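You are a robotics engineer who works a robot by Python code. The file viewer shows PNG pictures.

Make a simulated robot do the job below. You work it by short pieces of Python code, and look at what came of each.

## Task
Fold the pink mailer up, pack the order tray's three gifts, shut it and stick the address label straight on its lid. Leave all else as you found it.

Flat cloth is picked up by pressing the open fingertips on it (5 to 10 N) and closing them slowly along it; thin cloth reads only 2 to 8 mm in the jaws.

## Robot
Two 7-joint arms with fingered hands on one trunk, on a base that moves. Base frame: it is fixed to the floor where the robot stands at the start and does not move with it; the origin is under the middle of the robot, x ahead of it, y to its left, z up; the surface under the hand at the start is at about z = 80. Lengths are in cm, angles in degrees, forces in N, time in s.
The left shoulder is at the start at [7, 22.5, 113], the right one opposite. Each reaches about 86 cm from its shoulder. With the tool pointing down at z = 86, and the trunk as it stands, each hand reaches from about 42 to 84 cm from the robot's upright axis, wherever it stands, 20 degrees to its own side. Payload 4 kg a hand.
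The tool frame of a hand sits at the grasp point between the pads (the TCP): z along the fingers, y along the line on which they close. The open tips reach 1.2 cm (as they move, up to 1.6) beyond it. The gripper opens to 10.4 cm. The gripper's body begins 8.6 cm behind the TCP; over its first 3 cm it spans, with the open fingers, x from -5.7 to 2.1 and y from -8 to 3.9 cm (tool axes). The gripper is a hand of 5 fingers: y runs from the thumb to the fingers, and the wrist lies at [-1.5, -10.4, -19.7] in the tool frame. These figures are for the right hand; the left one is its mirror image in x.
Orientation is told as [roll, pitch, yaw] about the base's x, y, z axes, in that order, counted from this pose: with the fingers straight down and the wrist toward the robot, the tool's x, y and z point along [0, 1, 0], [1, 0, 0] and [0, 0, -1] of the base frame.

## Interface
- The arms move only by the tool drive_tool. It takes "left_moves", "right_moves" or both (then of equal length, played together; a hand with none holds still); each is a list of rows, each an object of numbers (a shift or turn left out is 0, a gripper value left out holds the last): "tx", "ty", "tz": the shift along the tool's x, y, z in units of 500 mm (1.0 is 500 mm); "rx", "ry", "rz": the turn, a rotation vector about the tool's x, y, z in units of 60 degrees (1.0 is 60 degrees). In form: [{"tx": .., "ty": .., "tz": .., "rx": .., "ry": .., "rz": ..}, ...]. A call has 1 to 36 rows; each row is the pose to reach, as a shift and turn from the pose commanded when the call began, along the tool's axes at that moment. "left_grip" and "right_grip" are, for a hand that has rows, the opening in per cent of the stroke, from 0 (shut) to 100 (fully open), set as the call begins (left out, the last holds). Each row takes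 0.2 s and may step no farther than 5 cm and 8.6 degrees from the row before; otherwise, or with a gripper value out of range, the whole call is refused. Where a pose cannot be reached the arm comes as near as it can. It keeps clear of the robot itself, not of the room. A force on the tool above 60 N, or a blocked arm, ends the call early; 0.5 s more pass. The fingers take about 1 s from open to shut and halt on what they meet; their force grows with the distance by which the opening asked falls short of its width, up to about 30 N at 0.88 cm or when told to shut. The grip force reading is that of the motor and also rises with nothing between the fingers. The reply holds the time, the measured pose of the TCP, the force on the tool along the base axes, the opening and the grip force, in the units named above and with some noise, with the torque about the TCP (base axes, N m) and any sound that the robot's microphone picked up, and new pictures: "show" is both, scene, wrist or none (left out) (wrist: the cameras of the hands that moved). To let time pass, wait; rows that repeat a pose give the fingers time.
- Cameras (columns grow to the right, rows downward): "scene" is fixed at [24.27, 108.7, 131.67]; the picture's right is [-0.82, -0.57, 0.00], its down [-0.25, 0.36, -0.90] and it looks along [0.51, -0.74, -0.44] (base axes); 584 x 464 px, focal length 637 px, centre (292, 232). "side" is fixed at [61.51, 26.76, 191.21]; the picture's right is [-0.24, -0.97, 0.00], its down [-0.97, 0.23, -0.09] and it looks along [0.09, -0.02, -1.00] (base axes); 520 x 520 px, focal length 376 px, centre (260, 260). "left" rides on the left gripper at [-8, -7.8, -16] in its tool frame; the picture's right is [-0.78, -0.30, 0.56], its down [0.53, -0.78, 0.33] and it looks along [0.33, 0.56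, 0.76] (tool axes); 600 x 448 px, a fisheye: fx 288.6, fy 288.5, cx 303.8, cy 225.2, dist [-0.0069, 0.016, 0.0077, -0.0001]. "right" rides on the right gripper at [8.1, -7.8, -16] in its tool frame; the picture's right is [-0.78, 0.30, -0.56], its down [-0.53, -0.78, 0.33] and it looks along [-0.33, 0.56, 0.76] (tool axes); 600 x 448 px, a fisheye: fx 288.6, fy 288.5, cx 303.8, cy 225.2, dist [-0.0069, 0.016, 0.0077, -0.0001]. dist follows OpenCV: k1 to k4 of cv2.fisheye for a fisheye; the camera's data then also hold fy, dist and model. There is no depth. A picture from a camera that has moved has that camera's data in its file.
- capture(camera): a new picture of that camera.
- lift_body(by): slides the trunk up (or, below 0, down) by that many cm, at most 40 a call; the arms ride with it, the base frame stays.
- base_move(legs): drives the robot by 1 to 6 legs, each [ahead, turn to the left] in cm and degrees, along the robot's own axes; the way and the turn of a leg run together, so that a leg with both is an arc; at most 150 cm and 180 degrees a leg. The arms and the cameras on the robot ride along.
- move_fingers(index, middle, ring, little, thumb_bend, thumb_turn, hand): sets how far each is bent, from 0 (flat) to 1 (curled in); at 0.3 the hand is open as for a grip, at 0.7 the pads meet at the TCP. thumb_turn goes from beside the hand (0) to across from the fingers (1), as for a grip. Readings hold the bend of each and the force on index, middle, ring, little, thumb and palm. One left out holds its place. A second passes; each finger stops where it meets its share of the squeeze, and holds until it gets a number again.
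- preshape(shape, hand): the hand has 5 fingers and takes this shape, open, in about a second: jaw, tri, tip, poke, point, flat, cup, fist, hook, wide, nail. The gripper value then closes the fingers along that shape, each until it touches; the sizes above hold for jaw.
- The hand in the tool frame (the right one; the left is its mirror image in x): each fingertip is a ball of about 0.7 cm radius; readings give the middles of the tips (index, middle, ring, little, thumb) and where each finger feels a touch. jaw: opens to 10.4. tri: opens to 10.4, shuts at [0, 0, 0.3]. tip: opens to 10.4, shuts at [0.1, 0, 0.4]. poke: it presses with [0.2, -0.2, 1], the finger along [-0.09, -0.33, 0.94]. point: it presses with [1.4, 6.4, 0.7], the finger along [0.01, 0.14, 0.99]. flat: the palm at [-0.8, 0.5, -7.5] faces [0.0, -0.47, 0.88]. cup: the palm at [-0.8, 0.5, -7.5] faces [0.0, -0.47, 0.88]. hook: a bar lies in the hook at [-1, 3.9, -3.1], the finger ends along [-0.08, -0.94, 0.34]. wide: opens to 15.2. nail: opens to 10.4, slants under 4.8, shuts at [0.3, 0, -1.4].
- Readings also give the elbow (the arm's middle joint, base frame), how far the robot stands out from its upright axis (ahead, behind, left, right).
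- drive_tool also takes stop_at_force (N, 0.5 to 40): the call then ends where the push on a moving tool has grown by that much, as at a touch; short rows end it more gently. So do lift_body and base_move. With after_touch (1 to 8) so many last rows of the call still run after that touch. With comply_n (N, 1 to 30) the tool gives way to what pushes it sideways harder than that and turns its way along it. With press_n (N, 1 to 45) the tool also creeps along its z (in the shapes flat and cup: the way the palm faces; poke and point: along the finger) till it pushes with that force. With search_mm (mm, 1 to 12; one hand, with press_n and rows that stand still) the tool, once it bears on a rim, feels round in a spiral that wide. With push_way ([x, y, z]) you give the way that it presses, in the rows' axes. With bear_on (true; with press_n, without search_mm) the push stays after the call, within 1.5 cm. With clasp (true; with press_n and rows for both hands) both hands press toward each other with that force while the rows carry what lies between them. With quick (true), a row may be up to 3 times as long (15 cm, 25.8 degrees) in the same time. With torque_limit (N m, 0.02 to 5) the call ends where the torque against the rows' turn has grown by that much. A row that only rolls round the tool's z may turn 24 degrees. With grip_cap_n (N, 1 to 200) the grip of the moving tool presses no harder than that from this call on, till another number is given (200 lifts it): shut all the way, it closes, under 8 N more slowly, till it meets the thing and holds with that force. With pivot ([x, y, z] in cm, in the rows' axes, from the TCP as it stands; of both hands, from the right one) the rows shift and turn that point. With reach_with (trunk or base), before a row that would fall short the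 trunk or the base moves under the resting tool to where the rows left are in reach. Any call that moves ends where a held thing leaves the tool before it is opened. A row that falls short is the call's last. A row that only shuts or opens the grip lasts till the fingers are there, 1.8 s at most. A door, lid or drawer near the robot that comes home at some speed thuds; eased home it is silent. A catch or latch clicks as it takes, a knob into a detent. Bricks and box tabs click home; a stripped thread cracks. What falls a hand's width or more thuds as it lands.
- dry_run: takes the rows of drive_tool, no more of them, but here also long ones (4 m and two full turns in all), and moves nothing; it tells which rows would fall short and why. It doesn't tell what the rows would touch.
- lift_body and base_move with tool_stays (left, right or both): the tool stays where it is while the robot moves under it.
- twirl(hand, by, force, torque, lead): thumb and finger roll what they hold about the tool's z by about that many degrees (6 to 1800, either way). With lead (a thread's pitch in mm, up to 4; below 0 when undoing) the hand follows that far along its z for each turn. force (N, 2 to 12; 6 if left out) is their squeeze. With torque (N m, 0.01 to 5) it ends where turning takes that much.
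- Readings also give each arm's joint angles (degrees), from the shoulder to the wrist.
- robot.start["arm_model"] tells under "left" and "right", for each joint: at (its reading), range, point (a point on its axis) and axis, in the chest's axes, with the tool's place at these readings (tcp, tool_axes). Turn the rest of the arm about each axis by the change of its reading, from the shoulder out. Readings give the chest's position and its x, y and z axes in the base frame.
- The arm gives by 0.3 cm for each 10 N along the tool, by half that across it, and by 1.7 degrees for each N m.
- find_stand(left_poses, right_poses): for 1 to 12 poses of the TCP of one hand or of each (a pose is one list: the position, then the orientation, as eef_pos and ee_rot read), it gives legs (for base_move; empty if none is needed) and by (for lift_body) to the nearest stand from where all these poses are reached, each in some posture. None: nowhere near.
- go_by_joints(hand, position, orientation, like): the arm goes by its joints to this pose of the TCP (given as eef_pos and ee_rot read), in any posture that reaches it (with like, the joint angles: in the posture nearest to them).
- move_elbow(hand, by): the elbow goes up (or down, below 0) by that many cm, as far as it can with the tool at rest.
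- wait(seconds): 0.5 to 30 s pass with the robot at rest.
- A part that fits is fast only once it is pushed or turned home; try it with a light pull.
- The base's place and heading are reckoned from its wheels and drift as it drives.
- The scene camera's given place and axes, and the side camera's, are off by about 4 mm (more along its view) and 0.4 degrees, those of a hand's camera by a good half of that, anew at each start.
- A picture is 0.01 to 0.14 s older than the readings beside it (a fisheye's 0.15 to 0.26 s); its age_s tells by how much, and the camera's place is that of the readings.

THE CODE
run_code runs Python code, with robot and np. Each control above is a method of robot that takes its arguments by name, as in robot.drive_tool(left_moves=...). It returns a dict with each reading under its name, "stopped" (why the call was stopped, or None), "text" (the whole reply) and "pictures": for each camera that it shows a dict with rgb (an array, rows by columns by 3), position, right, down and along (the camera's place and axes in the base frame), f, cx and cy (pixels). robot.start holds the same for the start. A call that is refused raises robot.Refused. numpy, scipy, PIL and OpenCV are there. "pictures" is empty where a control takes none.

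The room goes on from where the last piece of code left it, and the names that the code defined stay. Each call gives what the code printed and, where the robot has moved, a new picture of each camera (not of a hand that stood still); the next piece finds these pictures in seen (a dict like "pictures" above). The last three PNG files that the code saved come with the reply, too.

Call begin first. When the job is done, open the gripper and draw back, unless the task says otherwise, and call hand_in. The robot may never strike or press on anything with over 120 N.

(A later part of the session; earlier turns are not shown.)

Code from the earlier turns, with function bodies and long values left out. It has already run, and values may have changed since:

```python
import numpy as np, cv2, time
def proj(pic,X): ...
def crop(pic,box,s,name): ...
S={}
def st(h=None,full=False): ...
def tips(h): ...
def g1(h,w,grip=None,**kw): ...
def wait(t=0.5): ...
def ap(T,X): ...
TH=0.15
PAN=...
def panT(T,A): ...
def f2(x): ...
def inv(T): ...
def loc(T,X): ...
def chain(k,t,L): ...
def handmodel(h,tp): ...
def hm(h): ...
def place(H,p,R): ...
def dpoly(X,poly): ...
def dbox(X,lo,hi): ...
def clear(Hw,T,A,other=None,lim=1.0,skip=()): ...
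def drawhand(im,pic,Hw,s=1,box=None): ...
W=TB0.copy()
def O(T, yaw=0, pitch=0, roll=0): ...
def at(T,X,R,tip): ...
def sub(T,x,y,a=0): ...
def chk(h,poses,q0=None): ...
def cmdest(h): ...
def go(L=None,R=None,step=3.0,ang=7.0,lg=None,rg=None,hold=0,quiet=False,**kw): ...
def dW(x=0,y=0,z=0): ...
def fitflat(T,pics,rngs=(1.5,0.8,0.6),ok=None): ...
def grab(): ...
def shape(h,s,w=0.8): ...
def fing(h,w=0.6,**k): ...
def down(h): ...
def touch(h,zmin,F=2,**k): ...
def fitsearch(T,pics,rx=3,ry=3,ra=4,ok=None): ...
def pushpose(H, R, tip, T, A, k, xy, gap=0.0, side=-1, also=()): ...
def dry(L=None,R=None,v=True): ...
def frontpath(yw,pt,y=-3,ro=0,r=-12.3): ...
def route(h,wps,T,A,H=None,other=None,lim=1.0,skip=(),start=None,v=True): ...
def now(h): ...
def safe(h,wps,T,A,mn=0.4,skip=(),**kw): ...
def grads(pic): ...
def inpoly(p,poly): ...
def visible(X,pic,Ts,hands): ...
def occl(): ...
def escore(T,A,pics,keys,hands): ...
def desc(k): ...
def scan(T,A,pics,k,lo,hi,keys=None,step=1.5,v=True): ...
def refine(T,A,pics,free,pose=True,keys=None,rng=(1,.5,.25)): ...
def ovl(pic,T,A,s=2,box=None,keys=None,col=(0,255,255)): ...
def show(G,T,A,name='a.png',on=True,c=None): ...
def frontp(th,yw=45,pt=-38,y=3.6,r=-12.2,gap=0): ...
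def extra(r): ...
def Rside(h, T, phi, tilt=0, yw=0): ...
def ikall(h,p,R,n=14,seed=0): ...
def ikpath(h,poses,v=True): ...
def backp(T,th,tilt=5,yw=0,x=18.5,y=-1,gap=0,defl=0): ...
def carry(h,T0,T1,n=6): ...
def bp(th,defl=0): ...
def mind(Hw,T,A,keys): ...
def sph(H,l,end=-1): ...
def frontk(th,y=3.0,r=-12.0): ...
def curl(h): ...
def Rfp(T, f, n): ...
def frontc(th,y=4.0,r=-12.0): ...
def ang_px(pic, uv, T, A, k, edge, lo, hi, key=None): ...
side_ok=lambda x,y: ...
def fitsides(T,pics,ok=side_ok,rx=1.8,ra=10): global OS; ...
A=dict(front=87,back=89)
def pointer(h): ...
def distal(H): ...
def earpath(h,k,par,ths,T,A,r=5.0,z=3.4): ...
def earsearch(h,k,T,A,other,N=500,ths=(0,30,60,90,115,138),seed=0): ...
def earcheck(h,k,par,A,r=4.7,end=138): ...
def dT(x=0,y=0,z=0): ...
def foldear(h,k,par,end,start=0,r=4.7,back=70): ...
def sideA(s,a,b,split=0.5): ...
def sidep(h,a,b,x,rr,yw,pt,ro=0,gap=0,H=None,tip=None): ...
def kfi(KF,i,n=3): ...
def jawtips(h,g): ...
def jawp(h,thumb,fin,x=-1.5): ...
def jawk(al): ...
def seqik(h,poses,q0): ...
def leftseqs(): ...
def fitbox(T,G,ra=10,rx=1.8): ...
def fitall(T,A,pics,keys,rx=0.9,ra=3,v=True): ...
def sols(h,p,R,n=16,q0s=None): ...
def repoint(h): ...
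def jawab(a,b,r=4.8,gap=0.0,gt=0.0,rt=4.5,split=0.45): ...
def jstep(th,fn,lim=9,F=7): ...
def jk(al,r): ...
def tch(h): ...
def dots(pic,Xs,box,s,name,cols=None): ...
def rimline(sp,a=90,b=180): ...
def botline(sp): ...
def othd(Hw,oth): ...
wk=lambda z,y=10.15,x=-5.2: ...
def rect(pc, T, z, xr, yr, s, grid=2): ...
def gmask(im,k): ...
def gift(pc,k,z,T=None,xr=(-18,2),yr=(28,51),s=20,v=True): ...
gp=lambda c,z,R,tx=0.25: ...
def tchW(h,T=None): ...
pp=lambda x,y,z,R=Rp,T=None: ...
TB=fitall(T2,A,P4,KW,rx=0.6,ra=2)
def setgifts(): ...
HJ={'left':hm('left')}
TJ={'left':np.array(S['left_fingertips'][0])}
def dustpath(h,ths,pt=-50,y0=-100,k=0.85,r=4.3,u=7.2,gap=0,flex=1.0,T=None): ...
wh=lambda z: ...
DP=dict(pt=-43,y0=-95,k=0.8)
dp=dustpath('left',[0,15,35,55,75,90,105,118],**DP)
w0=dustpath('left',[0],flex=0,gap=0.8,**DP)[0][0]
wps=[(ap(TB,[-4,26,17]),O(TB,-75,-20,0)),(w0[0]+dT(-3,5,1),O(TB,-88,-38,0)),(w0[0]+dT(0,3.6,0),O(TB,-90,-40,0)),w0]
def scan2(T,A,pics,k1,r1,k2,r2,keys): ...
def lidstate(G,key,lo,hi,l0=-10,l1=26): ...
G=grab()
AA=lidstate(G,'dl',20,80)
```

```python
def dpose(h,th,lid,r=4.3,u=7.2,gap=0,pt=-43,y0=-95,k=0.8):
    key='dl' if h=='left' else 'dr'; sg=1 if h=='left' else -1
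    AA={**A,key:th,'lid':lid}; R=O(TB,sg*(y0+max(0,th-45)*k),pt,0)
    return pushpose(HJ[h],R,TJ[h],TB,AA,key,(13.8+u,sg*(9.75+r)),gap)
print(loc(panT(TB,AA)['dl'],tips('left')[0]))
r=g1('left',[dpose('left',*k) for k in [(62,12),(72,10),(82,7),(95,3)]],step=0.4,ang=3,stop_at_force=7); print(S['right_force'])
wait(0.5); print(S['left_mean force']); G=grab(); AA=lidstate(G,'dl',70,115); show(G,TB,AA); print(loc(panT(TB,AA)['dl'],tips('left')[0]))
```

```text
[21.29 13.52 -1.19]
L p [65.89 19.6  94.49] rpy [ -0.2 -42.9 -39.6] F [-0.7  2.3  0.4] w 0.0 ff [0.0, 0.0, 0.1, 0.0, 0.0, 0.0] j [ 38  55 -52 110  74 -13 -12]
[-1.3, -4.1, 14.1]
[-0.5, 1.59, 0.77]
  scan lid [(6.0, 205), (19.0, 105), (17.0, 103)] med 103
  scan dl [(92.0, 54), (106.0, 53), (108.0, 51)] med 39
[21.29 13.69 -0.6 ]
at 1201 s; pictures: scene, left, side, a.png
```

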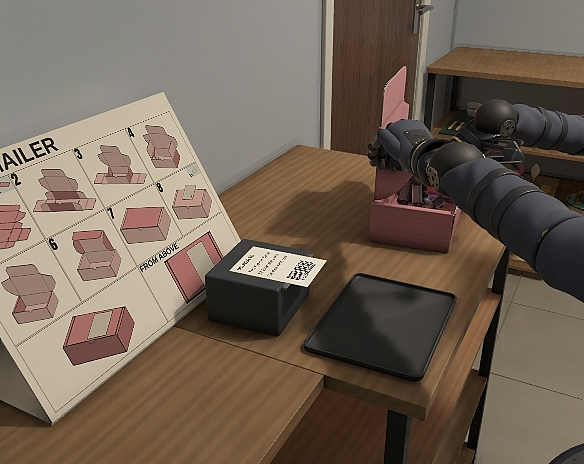

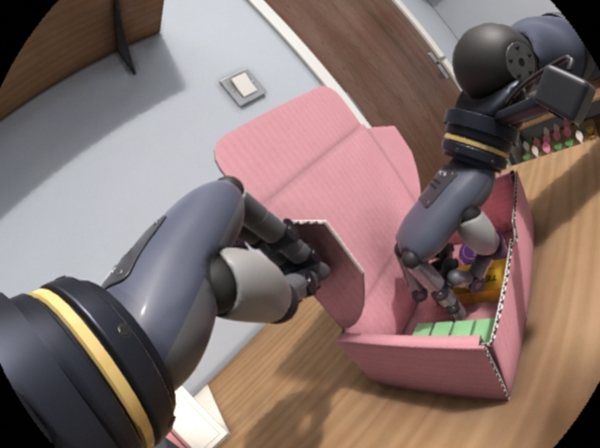

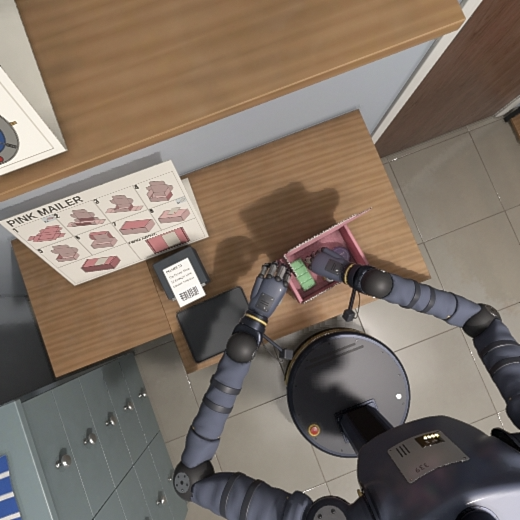

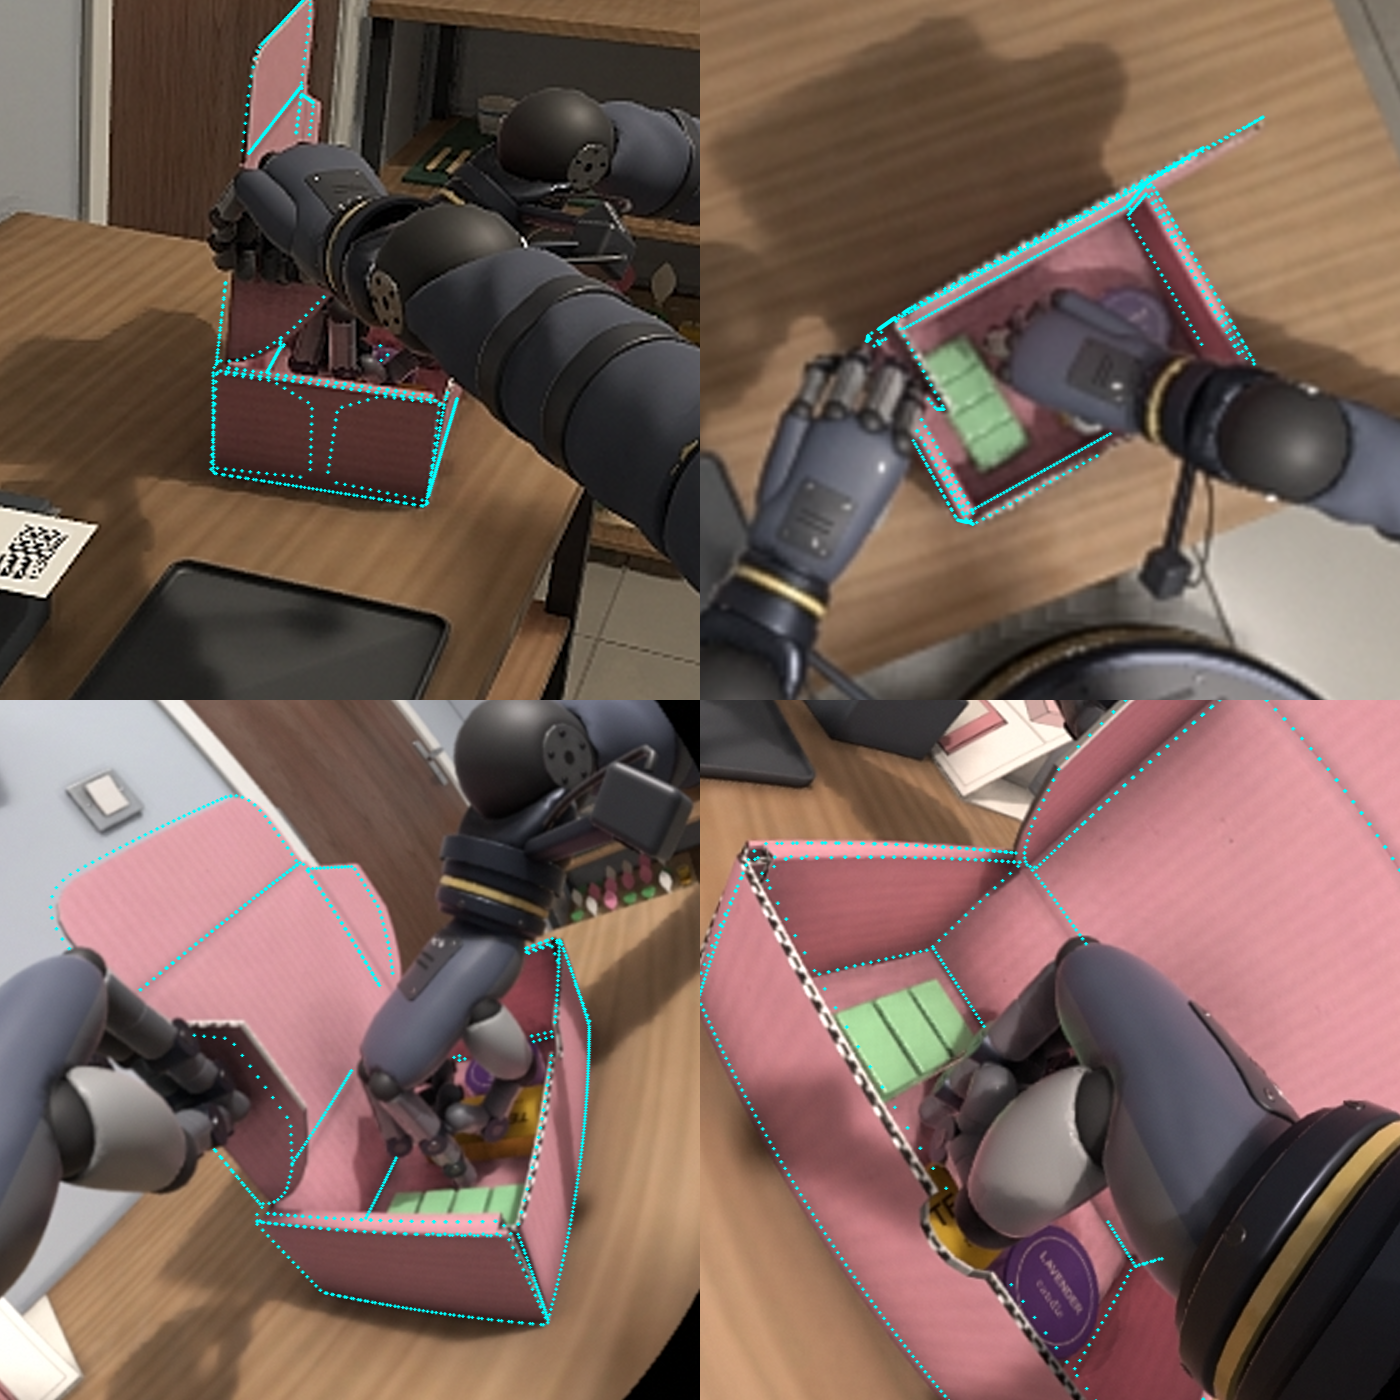

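```python
import inspect
G=grab()
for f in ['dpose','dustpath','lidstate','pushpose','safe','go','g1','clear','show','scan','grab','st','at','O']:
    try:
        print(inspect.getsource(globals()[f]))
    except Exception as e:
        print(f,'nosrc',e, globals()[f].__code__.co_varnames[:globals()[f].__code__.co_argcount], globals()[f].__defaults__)
print(A)
st()
```

```text
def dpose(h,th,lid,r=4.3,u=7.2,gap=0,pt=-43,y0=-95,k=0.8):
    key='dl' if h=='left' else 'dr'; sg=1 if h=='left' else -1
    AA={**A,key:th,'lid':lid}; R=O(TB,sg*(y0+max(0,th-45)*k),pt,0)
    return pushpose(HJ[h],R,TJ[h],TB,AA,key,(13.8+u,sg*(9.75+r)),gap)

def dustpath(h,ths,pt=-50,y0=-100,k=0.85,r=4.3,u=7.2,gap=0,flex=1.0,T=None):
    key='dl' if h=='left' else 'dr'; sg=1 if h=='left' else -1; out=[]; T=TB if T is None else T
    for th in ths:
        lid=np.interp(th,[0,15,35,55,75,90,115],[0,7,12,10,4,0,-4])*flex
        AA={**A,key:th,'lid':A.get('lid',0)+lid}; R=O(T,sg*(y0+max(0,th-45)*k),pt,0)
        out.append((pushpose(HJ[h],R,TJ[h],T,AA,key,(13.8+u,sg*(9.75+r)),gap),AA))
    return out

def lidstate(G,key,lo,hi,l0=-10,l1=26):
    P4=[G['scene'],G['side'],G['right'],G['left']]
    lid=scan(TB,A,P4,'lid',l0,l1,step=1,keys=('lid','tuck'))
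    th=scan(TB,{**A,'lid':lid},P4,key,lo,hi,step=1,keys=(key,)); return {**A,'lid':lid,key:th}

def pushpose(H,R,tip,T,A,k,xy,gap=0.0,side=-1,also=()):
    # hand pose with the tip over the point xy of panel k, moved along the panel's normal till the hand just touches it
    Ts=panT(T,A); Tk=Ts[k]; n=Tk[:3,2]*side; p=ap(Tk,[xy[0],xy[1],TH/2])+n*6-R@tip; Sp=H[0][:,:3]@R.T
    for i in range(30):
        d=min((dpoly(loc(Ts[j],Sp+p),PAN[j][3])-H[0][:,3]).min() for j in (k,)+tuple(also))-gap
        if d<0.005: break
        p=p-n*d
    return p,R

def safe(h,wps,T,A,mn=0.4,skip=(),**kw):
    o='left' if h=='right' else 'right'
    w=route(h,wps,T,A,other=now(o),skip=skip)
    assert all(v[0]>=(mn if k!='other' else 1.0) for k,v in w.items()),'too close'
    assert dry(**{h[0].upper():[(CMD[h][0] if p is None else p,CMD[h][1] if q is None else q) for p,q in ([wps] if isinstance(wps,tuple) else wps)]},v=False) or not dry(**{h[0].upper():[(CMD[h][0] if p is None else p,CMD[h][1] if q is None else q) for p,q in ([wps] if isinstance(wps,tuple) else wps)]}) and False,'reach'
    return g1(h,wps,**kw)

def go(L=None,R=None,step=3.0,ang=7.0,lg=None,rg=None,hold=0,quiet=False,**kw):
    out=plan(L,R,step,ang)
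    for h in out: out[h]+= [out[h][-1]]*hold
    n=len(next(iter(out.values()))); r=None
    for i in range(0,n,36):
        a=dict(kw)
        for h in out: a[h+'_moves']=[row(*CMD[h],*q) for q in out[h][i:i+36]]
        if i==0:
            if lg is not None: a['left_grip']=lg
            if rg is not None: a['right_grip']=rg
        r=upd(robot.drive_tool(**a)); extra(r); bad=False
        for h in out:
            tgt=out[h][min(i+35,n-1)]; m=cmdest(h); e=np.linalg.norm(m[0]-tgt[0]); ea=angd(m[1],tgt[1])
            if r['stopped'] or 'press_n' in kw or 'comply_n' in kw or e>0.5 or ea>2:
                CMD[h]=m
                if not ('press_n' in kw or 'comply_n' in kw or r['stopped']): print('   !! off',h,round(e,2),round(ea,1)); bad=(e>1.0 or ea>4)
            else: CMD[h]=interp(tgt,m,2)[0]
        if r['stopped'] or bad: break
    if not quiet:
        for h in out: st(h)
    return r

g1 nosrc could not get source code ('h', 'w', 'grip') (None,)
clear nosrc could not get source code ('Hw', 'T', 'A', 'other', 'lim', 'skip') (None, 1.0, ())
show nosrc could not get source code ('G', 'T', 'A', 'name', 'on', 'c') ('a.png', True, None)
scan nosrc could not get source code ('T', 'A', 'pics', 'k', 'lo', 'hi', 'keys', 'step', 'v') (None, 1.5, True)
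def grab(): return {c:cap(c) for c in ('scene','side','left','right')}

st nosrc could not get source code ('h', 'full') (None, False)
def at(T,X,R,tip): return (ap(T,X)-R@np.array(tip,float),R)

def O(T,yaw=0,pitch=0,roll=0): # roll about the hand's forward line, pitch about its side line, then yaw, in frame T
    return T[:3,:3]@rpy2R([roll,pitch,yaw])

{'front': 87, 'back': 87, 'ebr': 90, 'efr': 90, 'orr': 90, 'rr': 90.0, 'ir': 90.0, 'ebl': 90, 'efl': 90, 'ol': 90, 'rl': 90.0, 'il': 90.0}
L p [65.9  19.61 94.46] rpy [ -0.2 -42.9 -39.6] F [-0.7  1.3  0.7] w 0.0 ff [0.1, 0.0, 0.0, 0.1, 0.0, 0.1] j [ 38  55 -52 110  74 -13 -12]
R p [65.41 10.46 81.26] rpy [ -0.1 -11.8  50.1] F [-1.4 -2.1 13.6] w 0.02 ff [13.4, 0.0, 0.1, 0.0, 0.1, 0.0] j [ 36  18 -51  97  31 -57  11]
at 1201 s; pictures: none, as the robot has not moved
```

```python
AA={**A,'lid':6,'dl':99}
show(G,TB,AA,'a.png')
from PIL import Image
Image.fromarray(G['left']['rgb']).resize((1200,896)).save('b.png')
Image.fromarray(G['right']['rgb']).resize((1200,896)).save('c.png')
```

```text
at 1201 s; pictures: a.png, b.png, c.png
```

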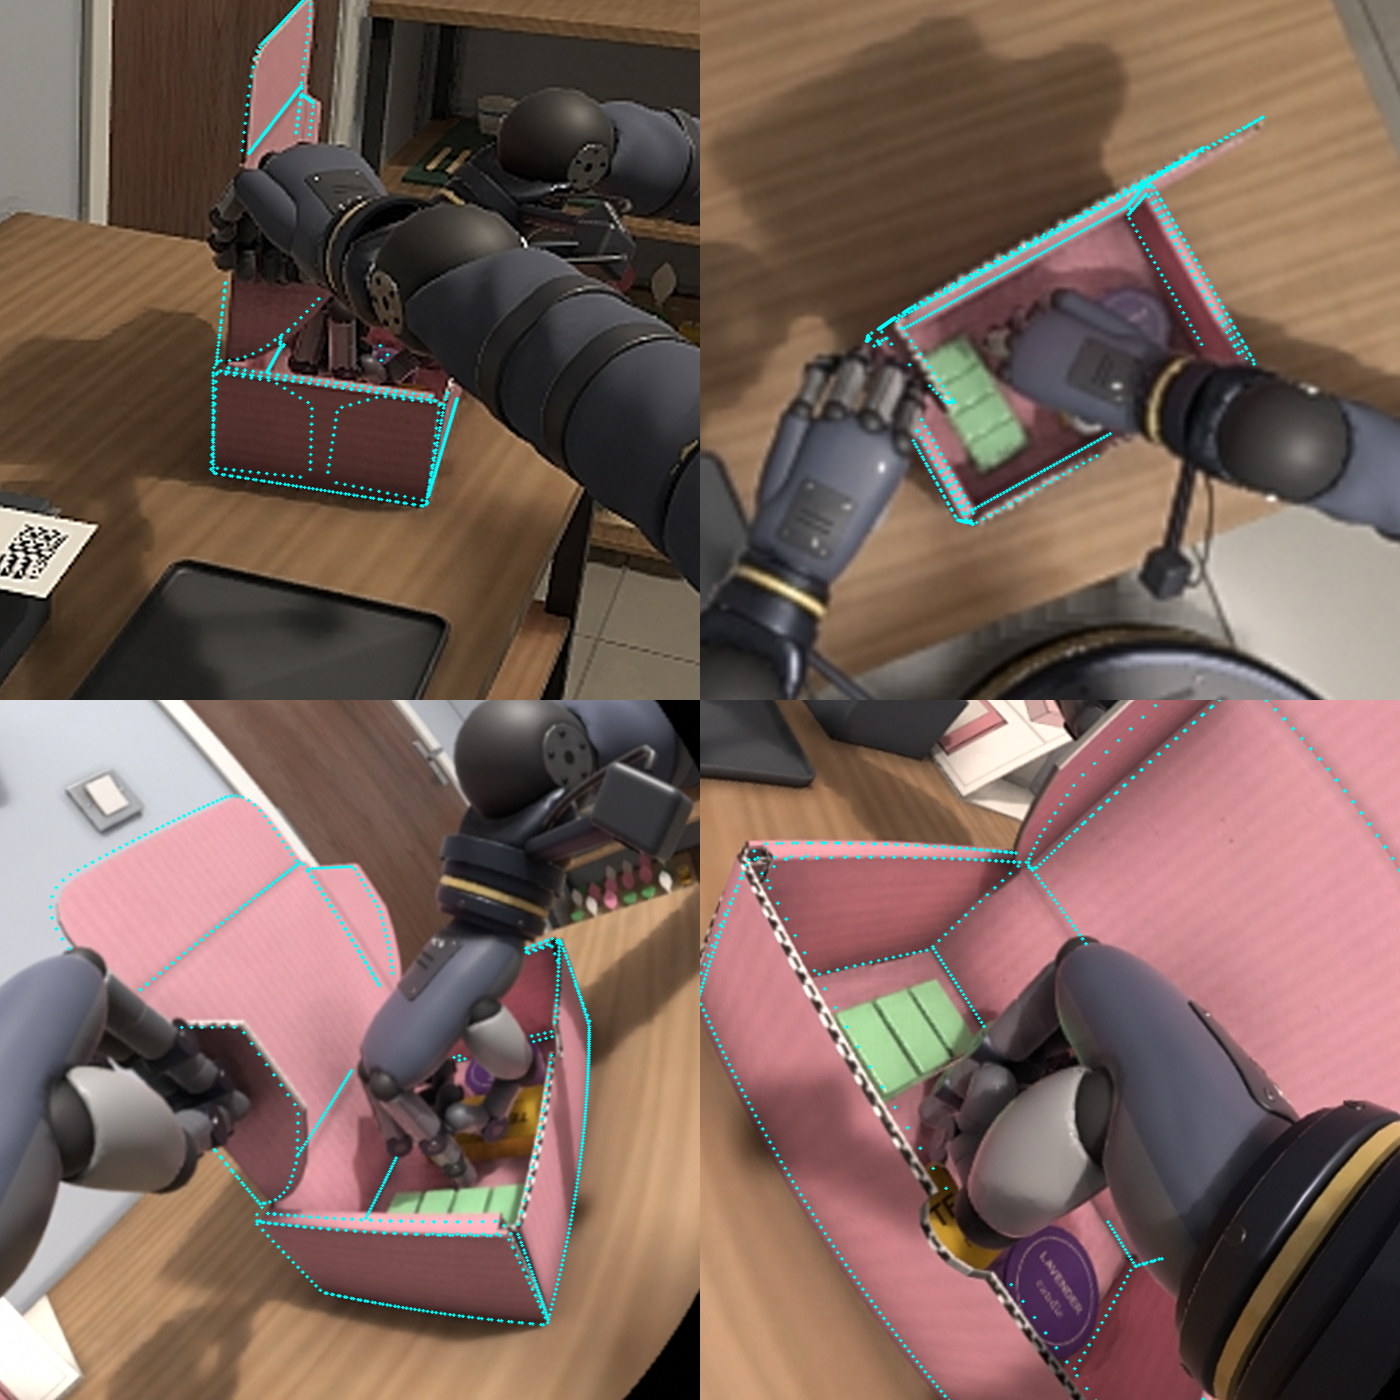

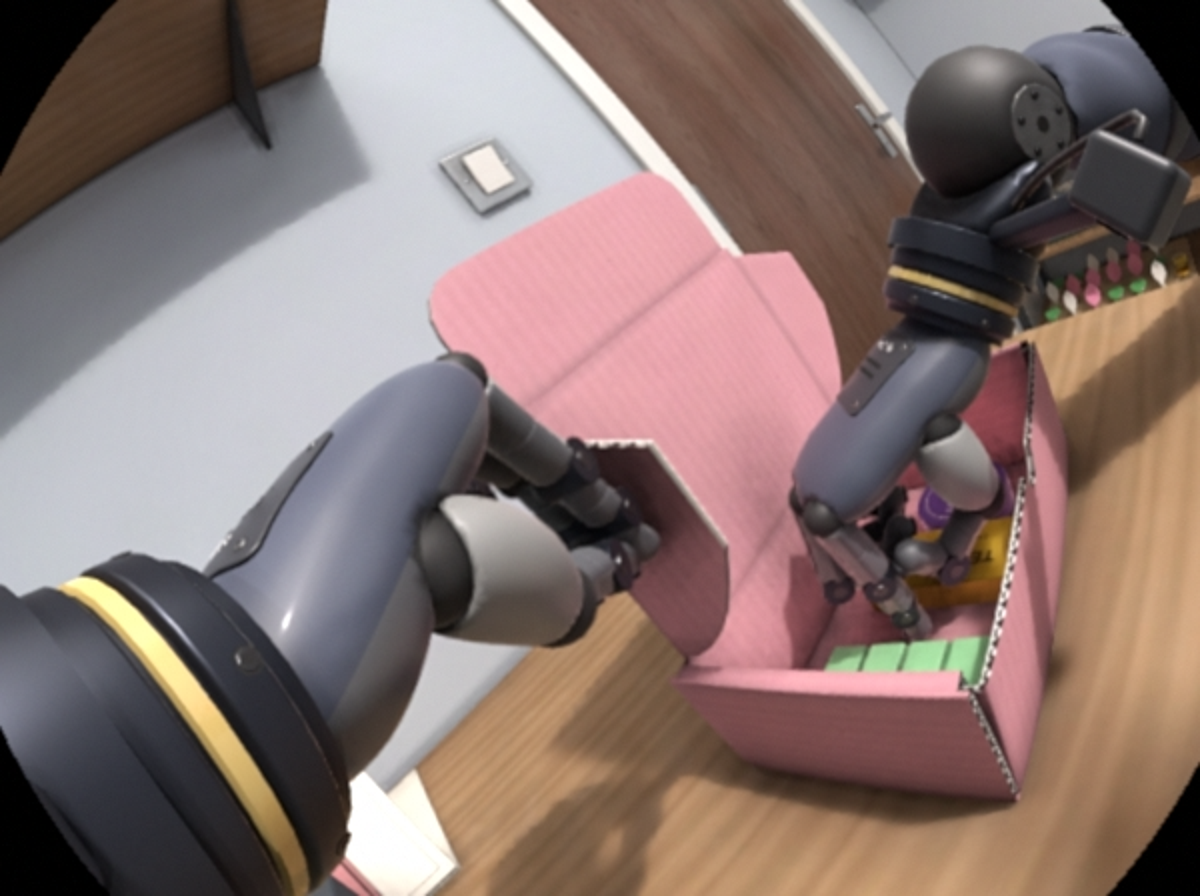

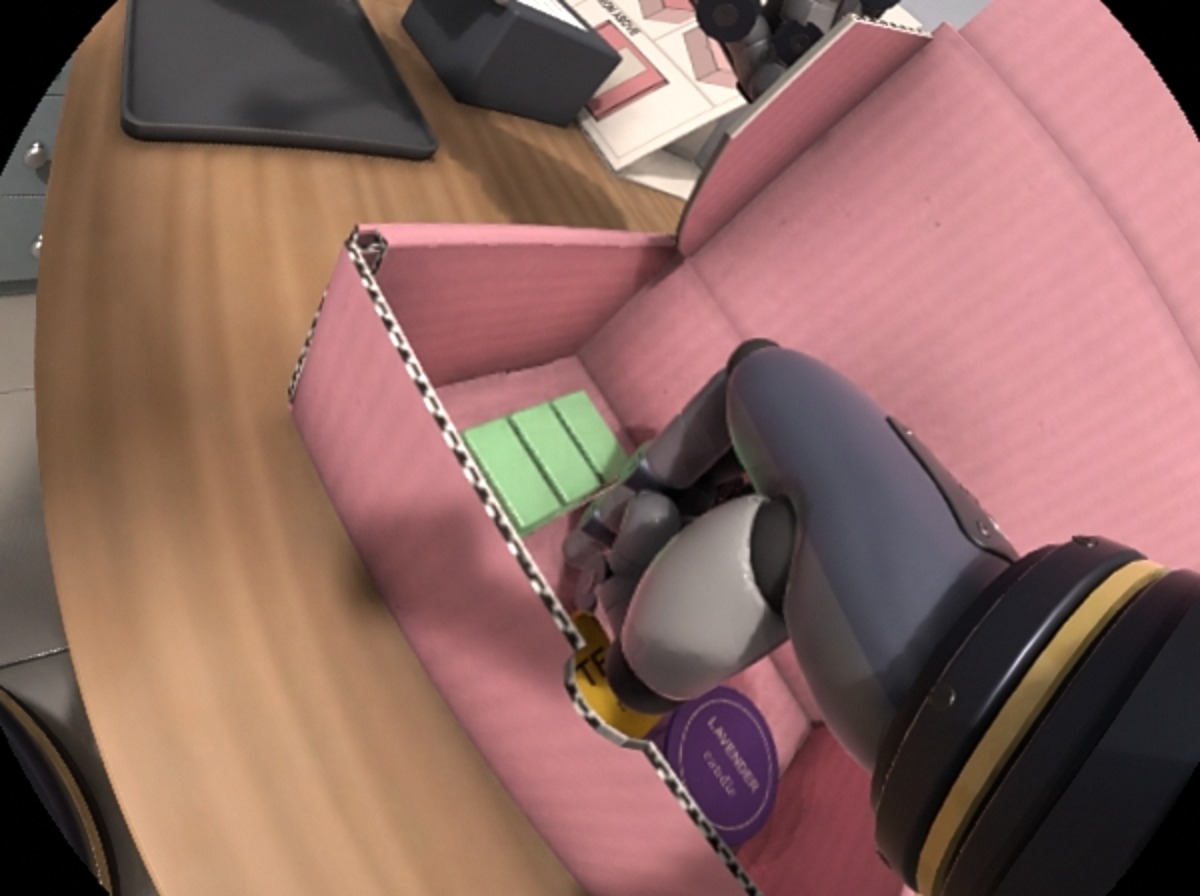

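```python
wps=[dpose('left',104,3,y0=-55,k=0),dpose('left',112,1,y0=-55,k=0)]
for w in wps: print(np.round(loc(TB,w[0][None])[0] if False else w[0],2))
print(dry(L=wps))
g1('left',wps,step=0.5,ang=3,hold=2)
G=grab(); AA=lidstate(G,'dl',100,130); print(AA['lid'],AA['dl']); show(G,TB,AA,'a.png')
```

```text
[65.98 18.9  94.41]
[66.46 18.4  94.55]
  dry: every row is in reach
True
L p [66.29 18.56 94.57] rpy [ -0.4 -42.8 -39.3] F [-0.1  4.5 -0.3] w 0.0 ff [0.0, 3.9, 0.1, 0.0, 0.1, 0.0] j [ 37  52 -50 109  69 -15  -8]
  scan lid [(5.0, 229), (9.0, 169), (19.0, 94)] med 90
  scan dl [(111.0, 53), (108.0, 51), (106.0, 47)] med 41
5.0 111.0
at 1203 s; pictures: scene, left, side, a.png
```

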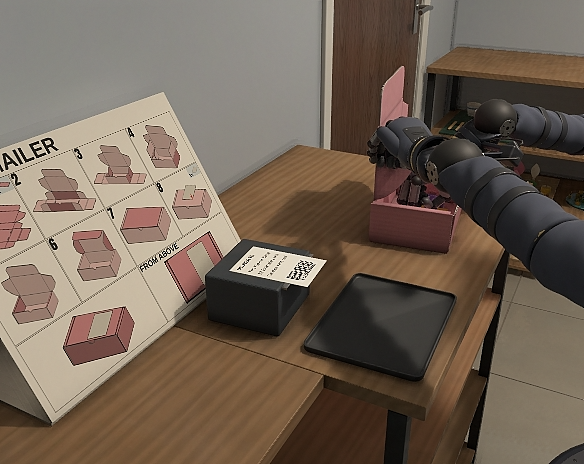

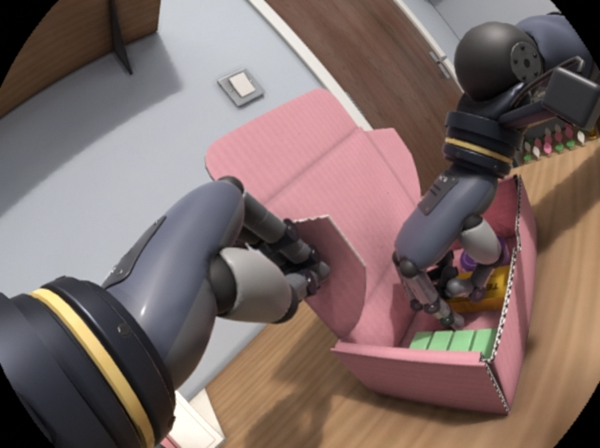

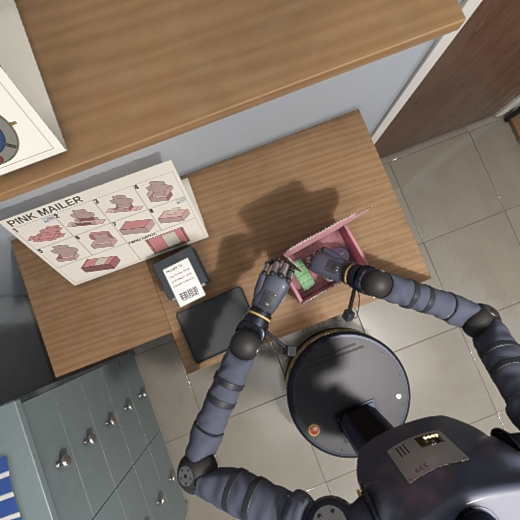

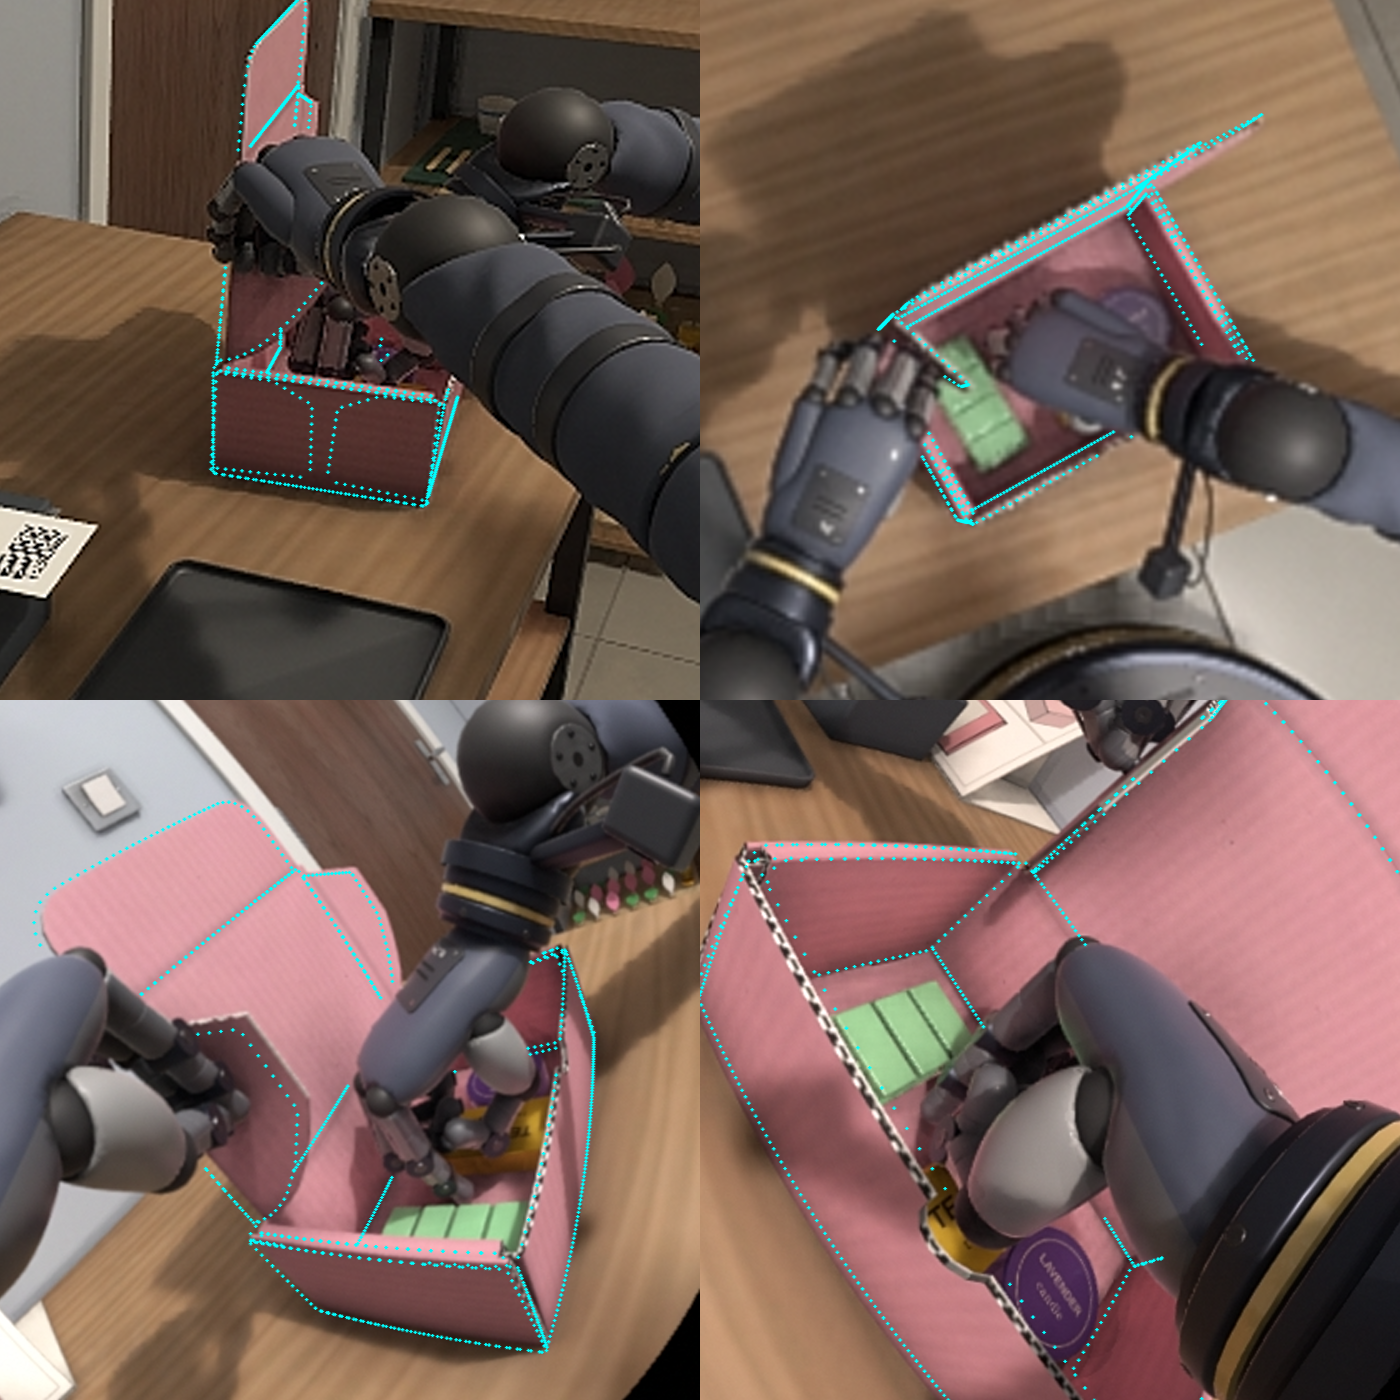

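```python
wps=[dpose('left',104,3,y0=-55,k=0),dpose('left',92,3,y0=-55,k=0),dpose('left',80,3,y0=-58,k=0,gap=0.8),dpose('left',70,3,y0=-60,k=0,gap=1.5)]
print(dry(L=wps))
g1('left',wps,step=0.7,ang=3,hold=2)
G=grab(); AA=lidstate(G,'dl',60,110); print(AA['lid'],AA['dl']); show(G,TB,AA,'a.png')
```

```text
dry: every row is in reach
True
L p [66.05 22.91 94.46] rpy [  0.2 -43.5 -44.8] F [-0.2 -0.2 -0.6] w 0.0 ff [0.0, 0.1, 0.0, 0.1, 0.0, 0.0] j [ 32  54 -41 103 112 -23 -53]
  scan lid [(5.0, 239), (19.0, 93), (-5.0, 82)] med 91
  scan dl [(82.0, 60), (71.0, 54), (69.0, 53)] med 49
5.0 82.0
at 1206 s; pictures: scene, left, side, a.png
```

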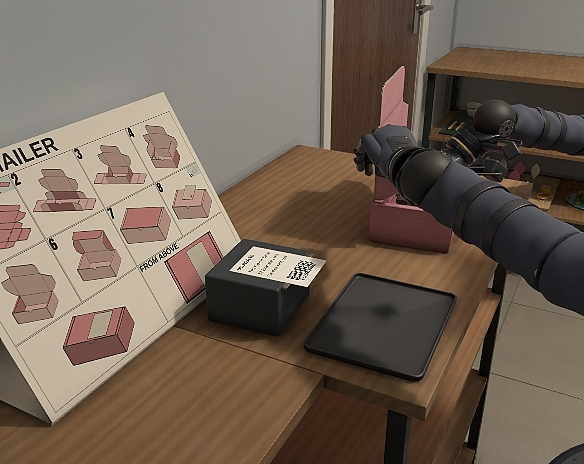

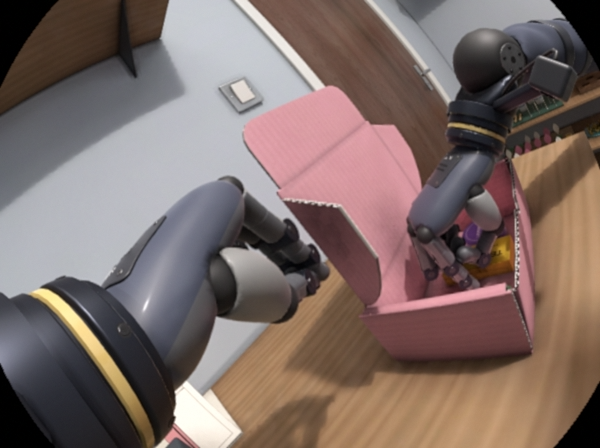

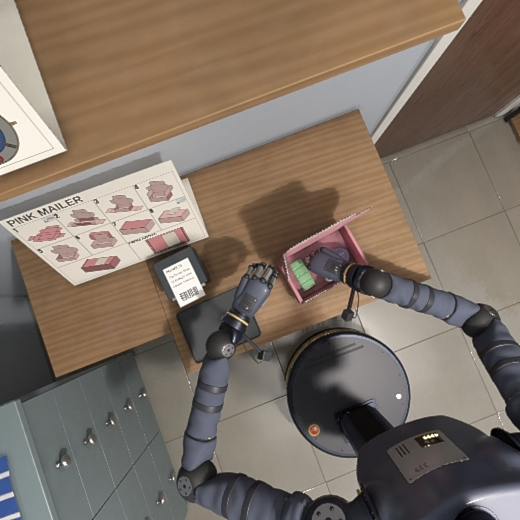

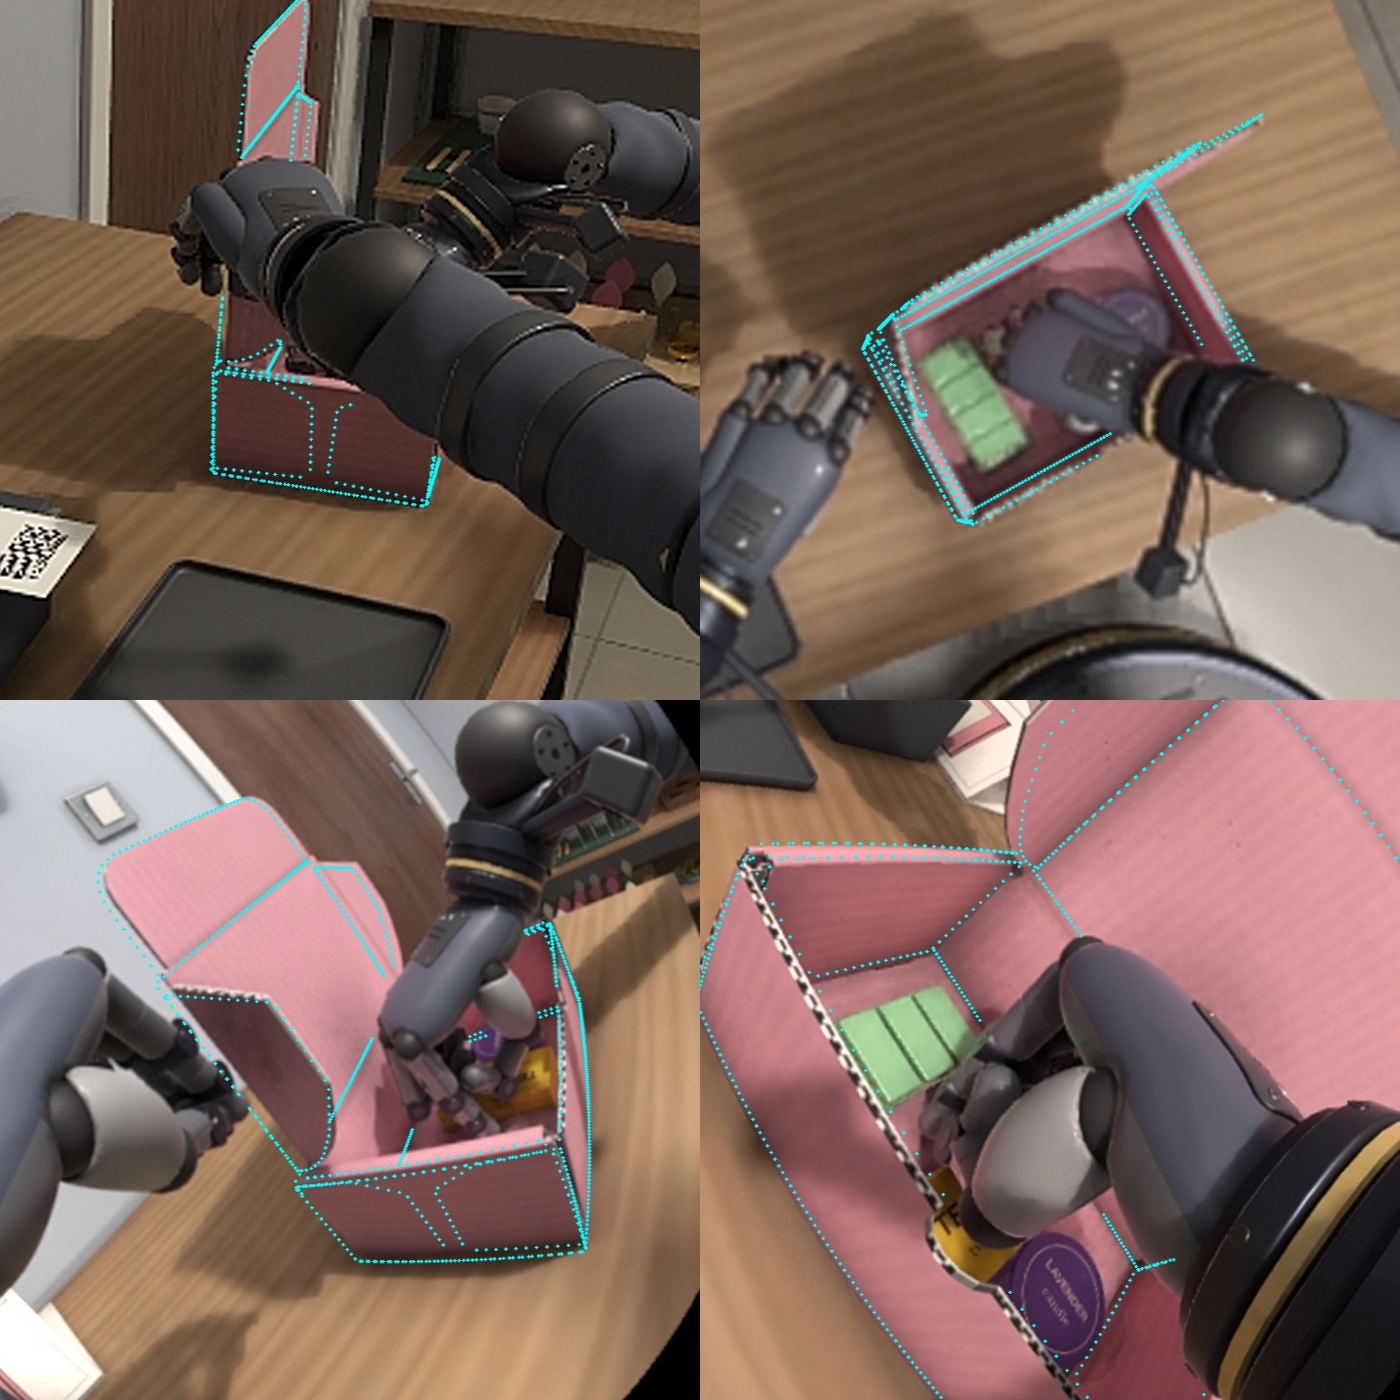

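```python
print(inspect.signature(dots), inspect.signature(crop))
def pedge(T,A,k,n=12):
    Ts=panT(T,A); P=np.array(PAN[k][3]); out=[]
    for a,b in zip(P,np.roll(P,-1,0)):
        m=max(2,int(np.linalg.norm(b-a)/0.5))
        for t in np.linspace(0,1,m,endpoint=False): out.append(ap(Ts[k],[*(a+(b-a)*t),TH/2]))
    return np.array(out)
def multi(pic,sets,box,s,name):
    from PIL import ImageDraw
    im=Image.fromarray(pic['rgb']).crop(box).resize((int((box[2]-box[0])*s),int((box[3]-box[1])*s)),Image.BICUBIC); d=ImageDraw.Draw(im)
    for X,c in sets:
        for x in X:
            u=proj(pic,x); u=np.ravel(u)[:2]; u=((u[0]+0.5-box[0])*s,(u[1]+0.5-box[1])*s); d.ellipse([u[0]-1.5,u[1]-1.5,u[0]+1.5,u[1]+1.5],fill=c)
    if name: im.save(name)
    return im
sets=[(pedge(TB,{**A,'lid':6,'dl':a},'dl'),c) for a,c in ((70,'yellow'),(78,'cyan'),(86,'lime'))]
multi(G['right'],sets,(280,0,500,150),6,'a.png')
multi(G['side'],sets,(275,235,320,295),18,'b.png')
multi(G['left'],sets,(260,170,410,330),7,'c.png')
```

```text
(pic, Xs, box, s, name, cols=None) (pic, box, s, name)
at 1206 s; pictures: a.png, b.png, c.png
```

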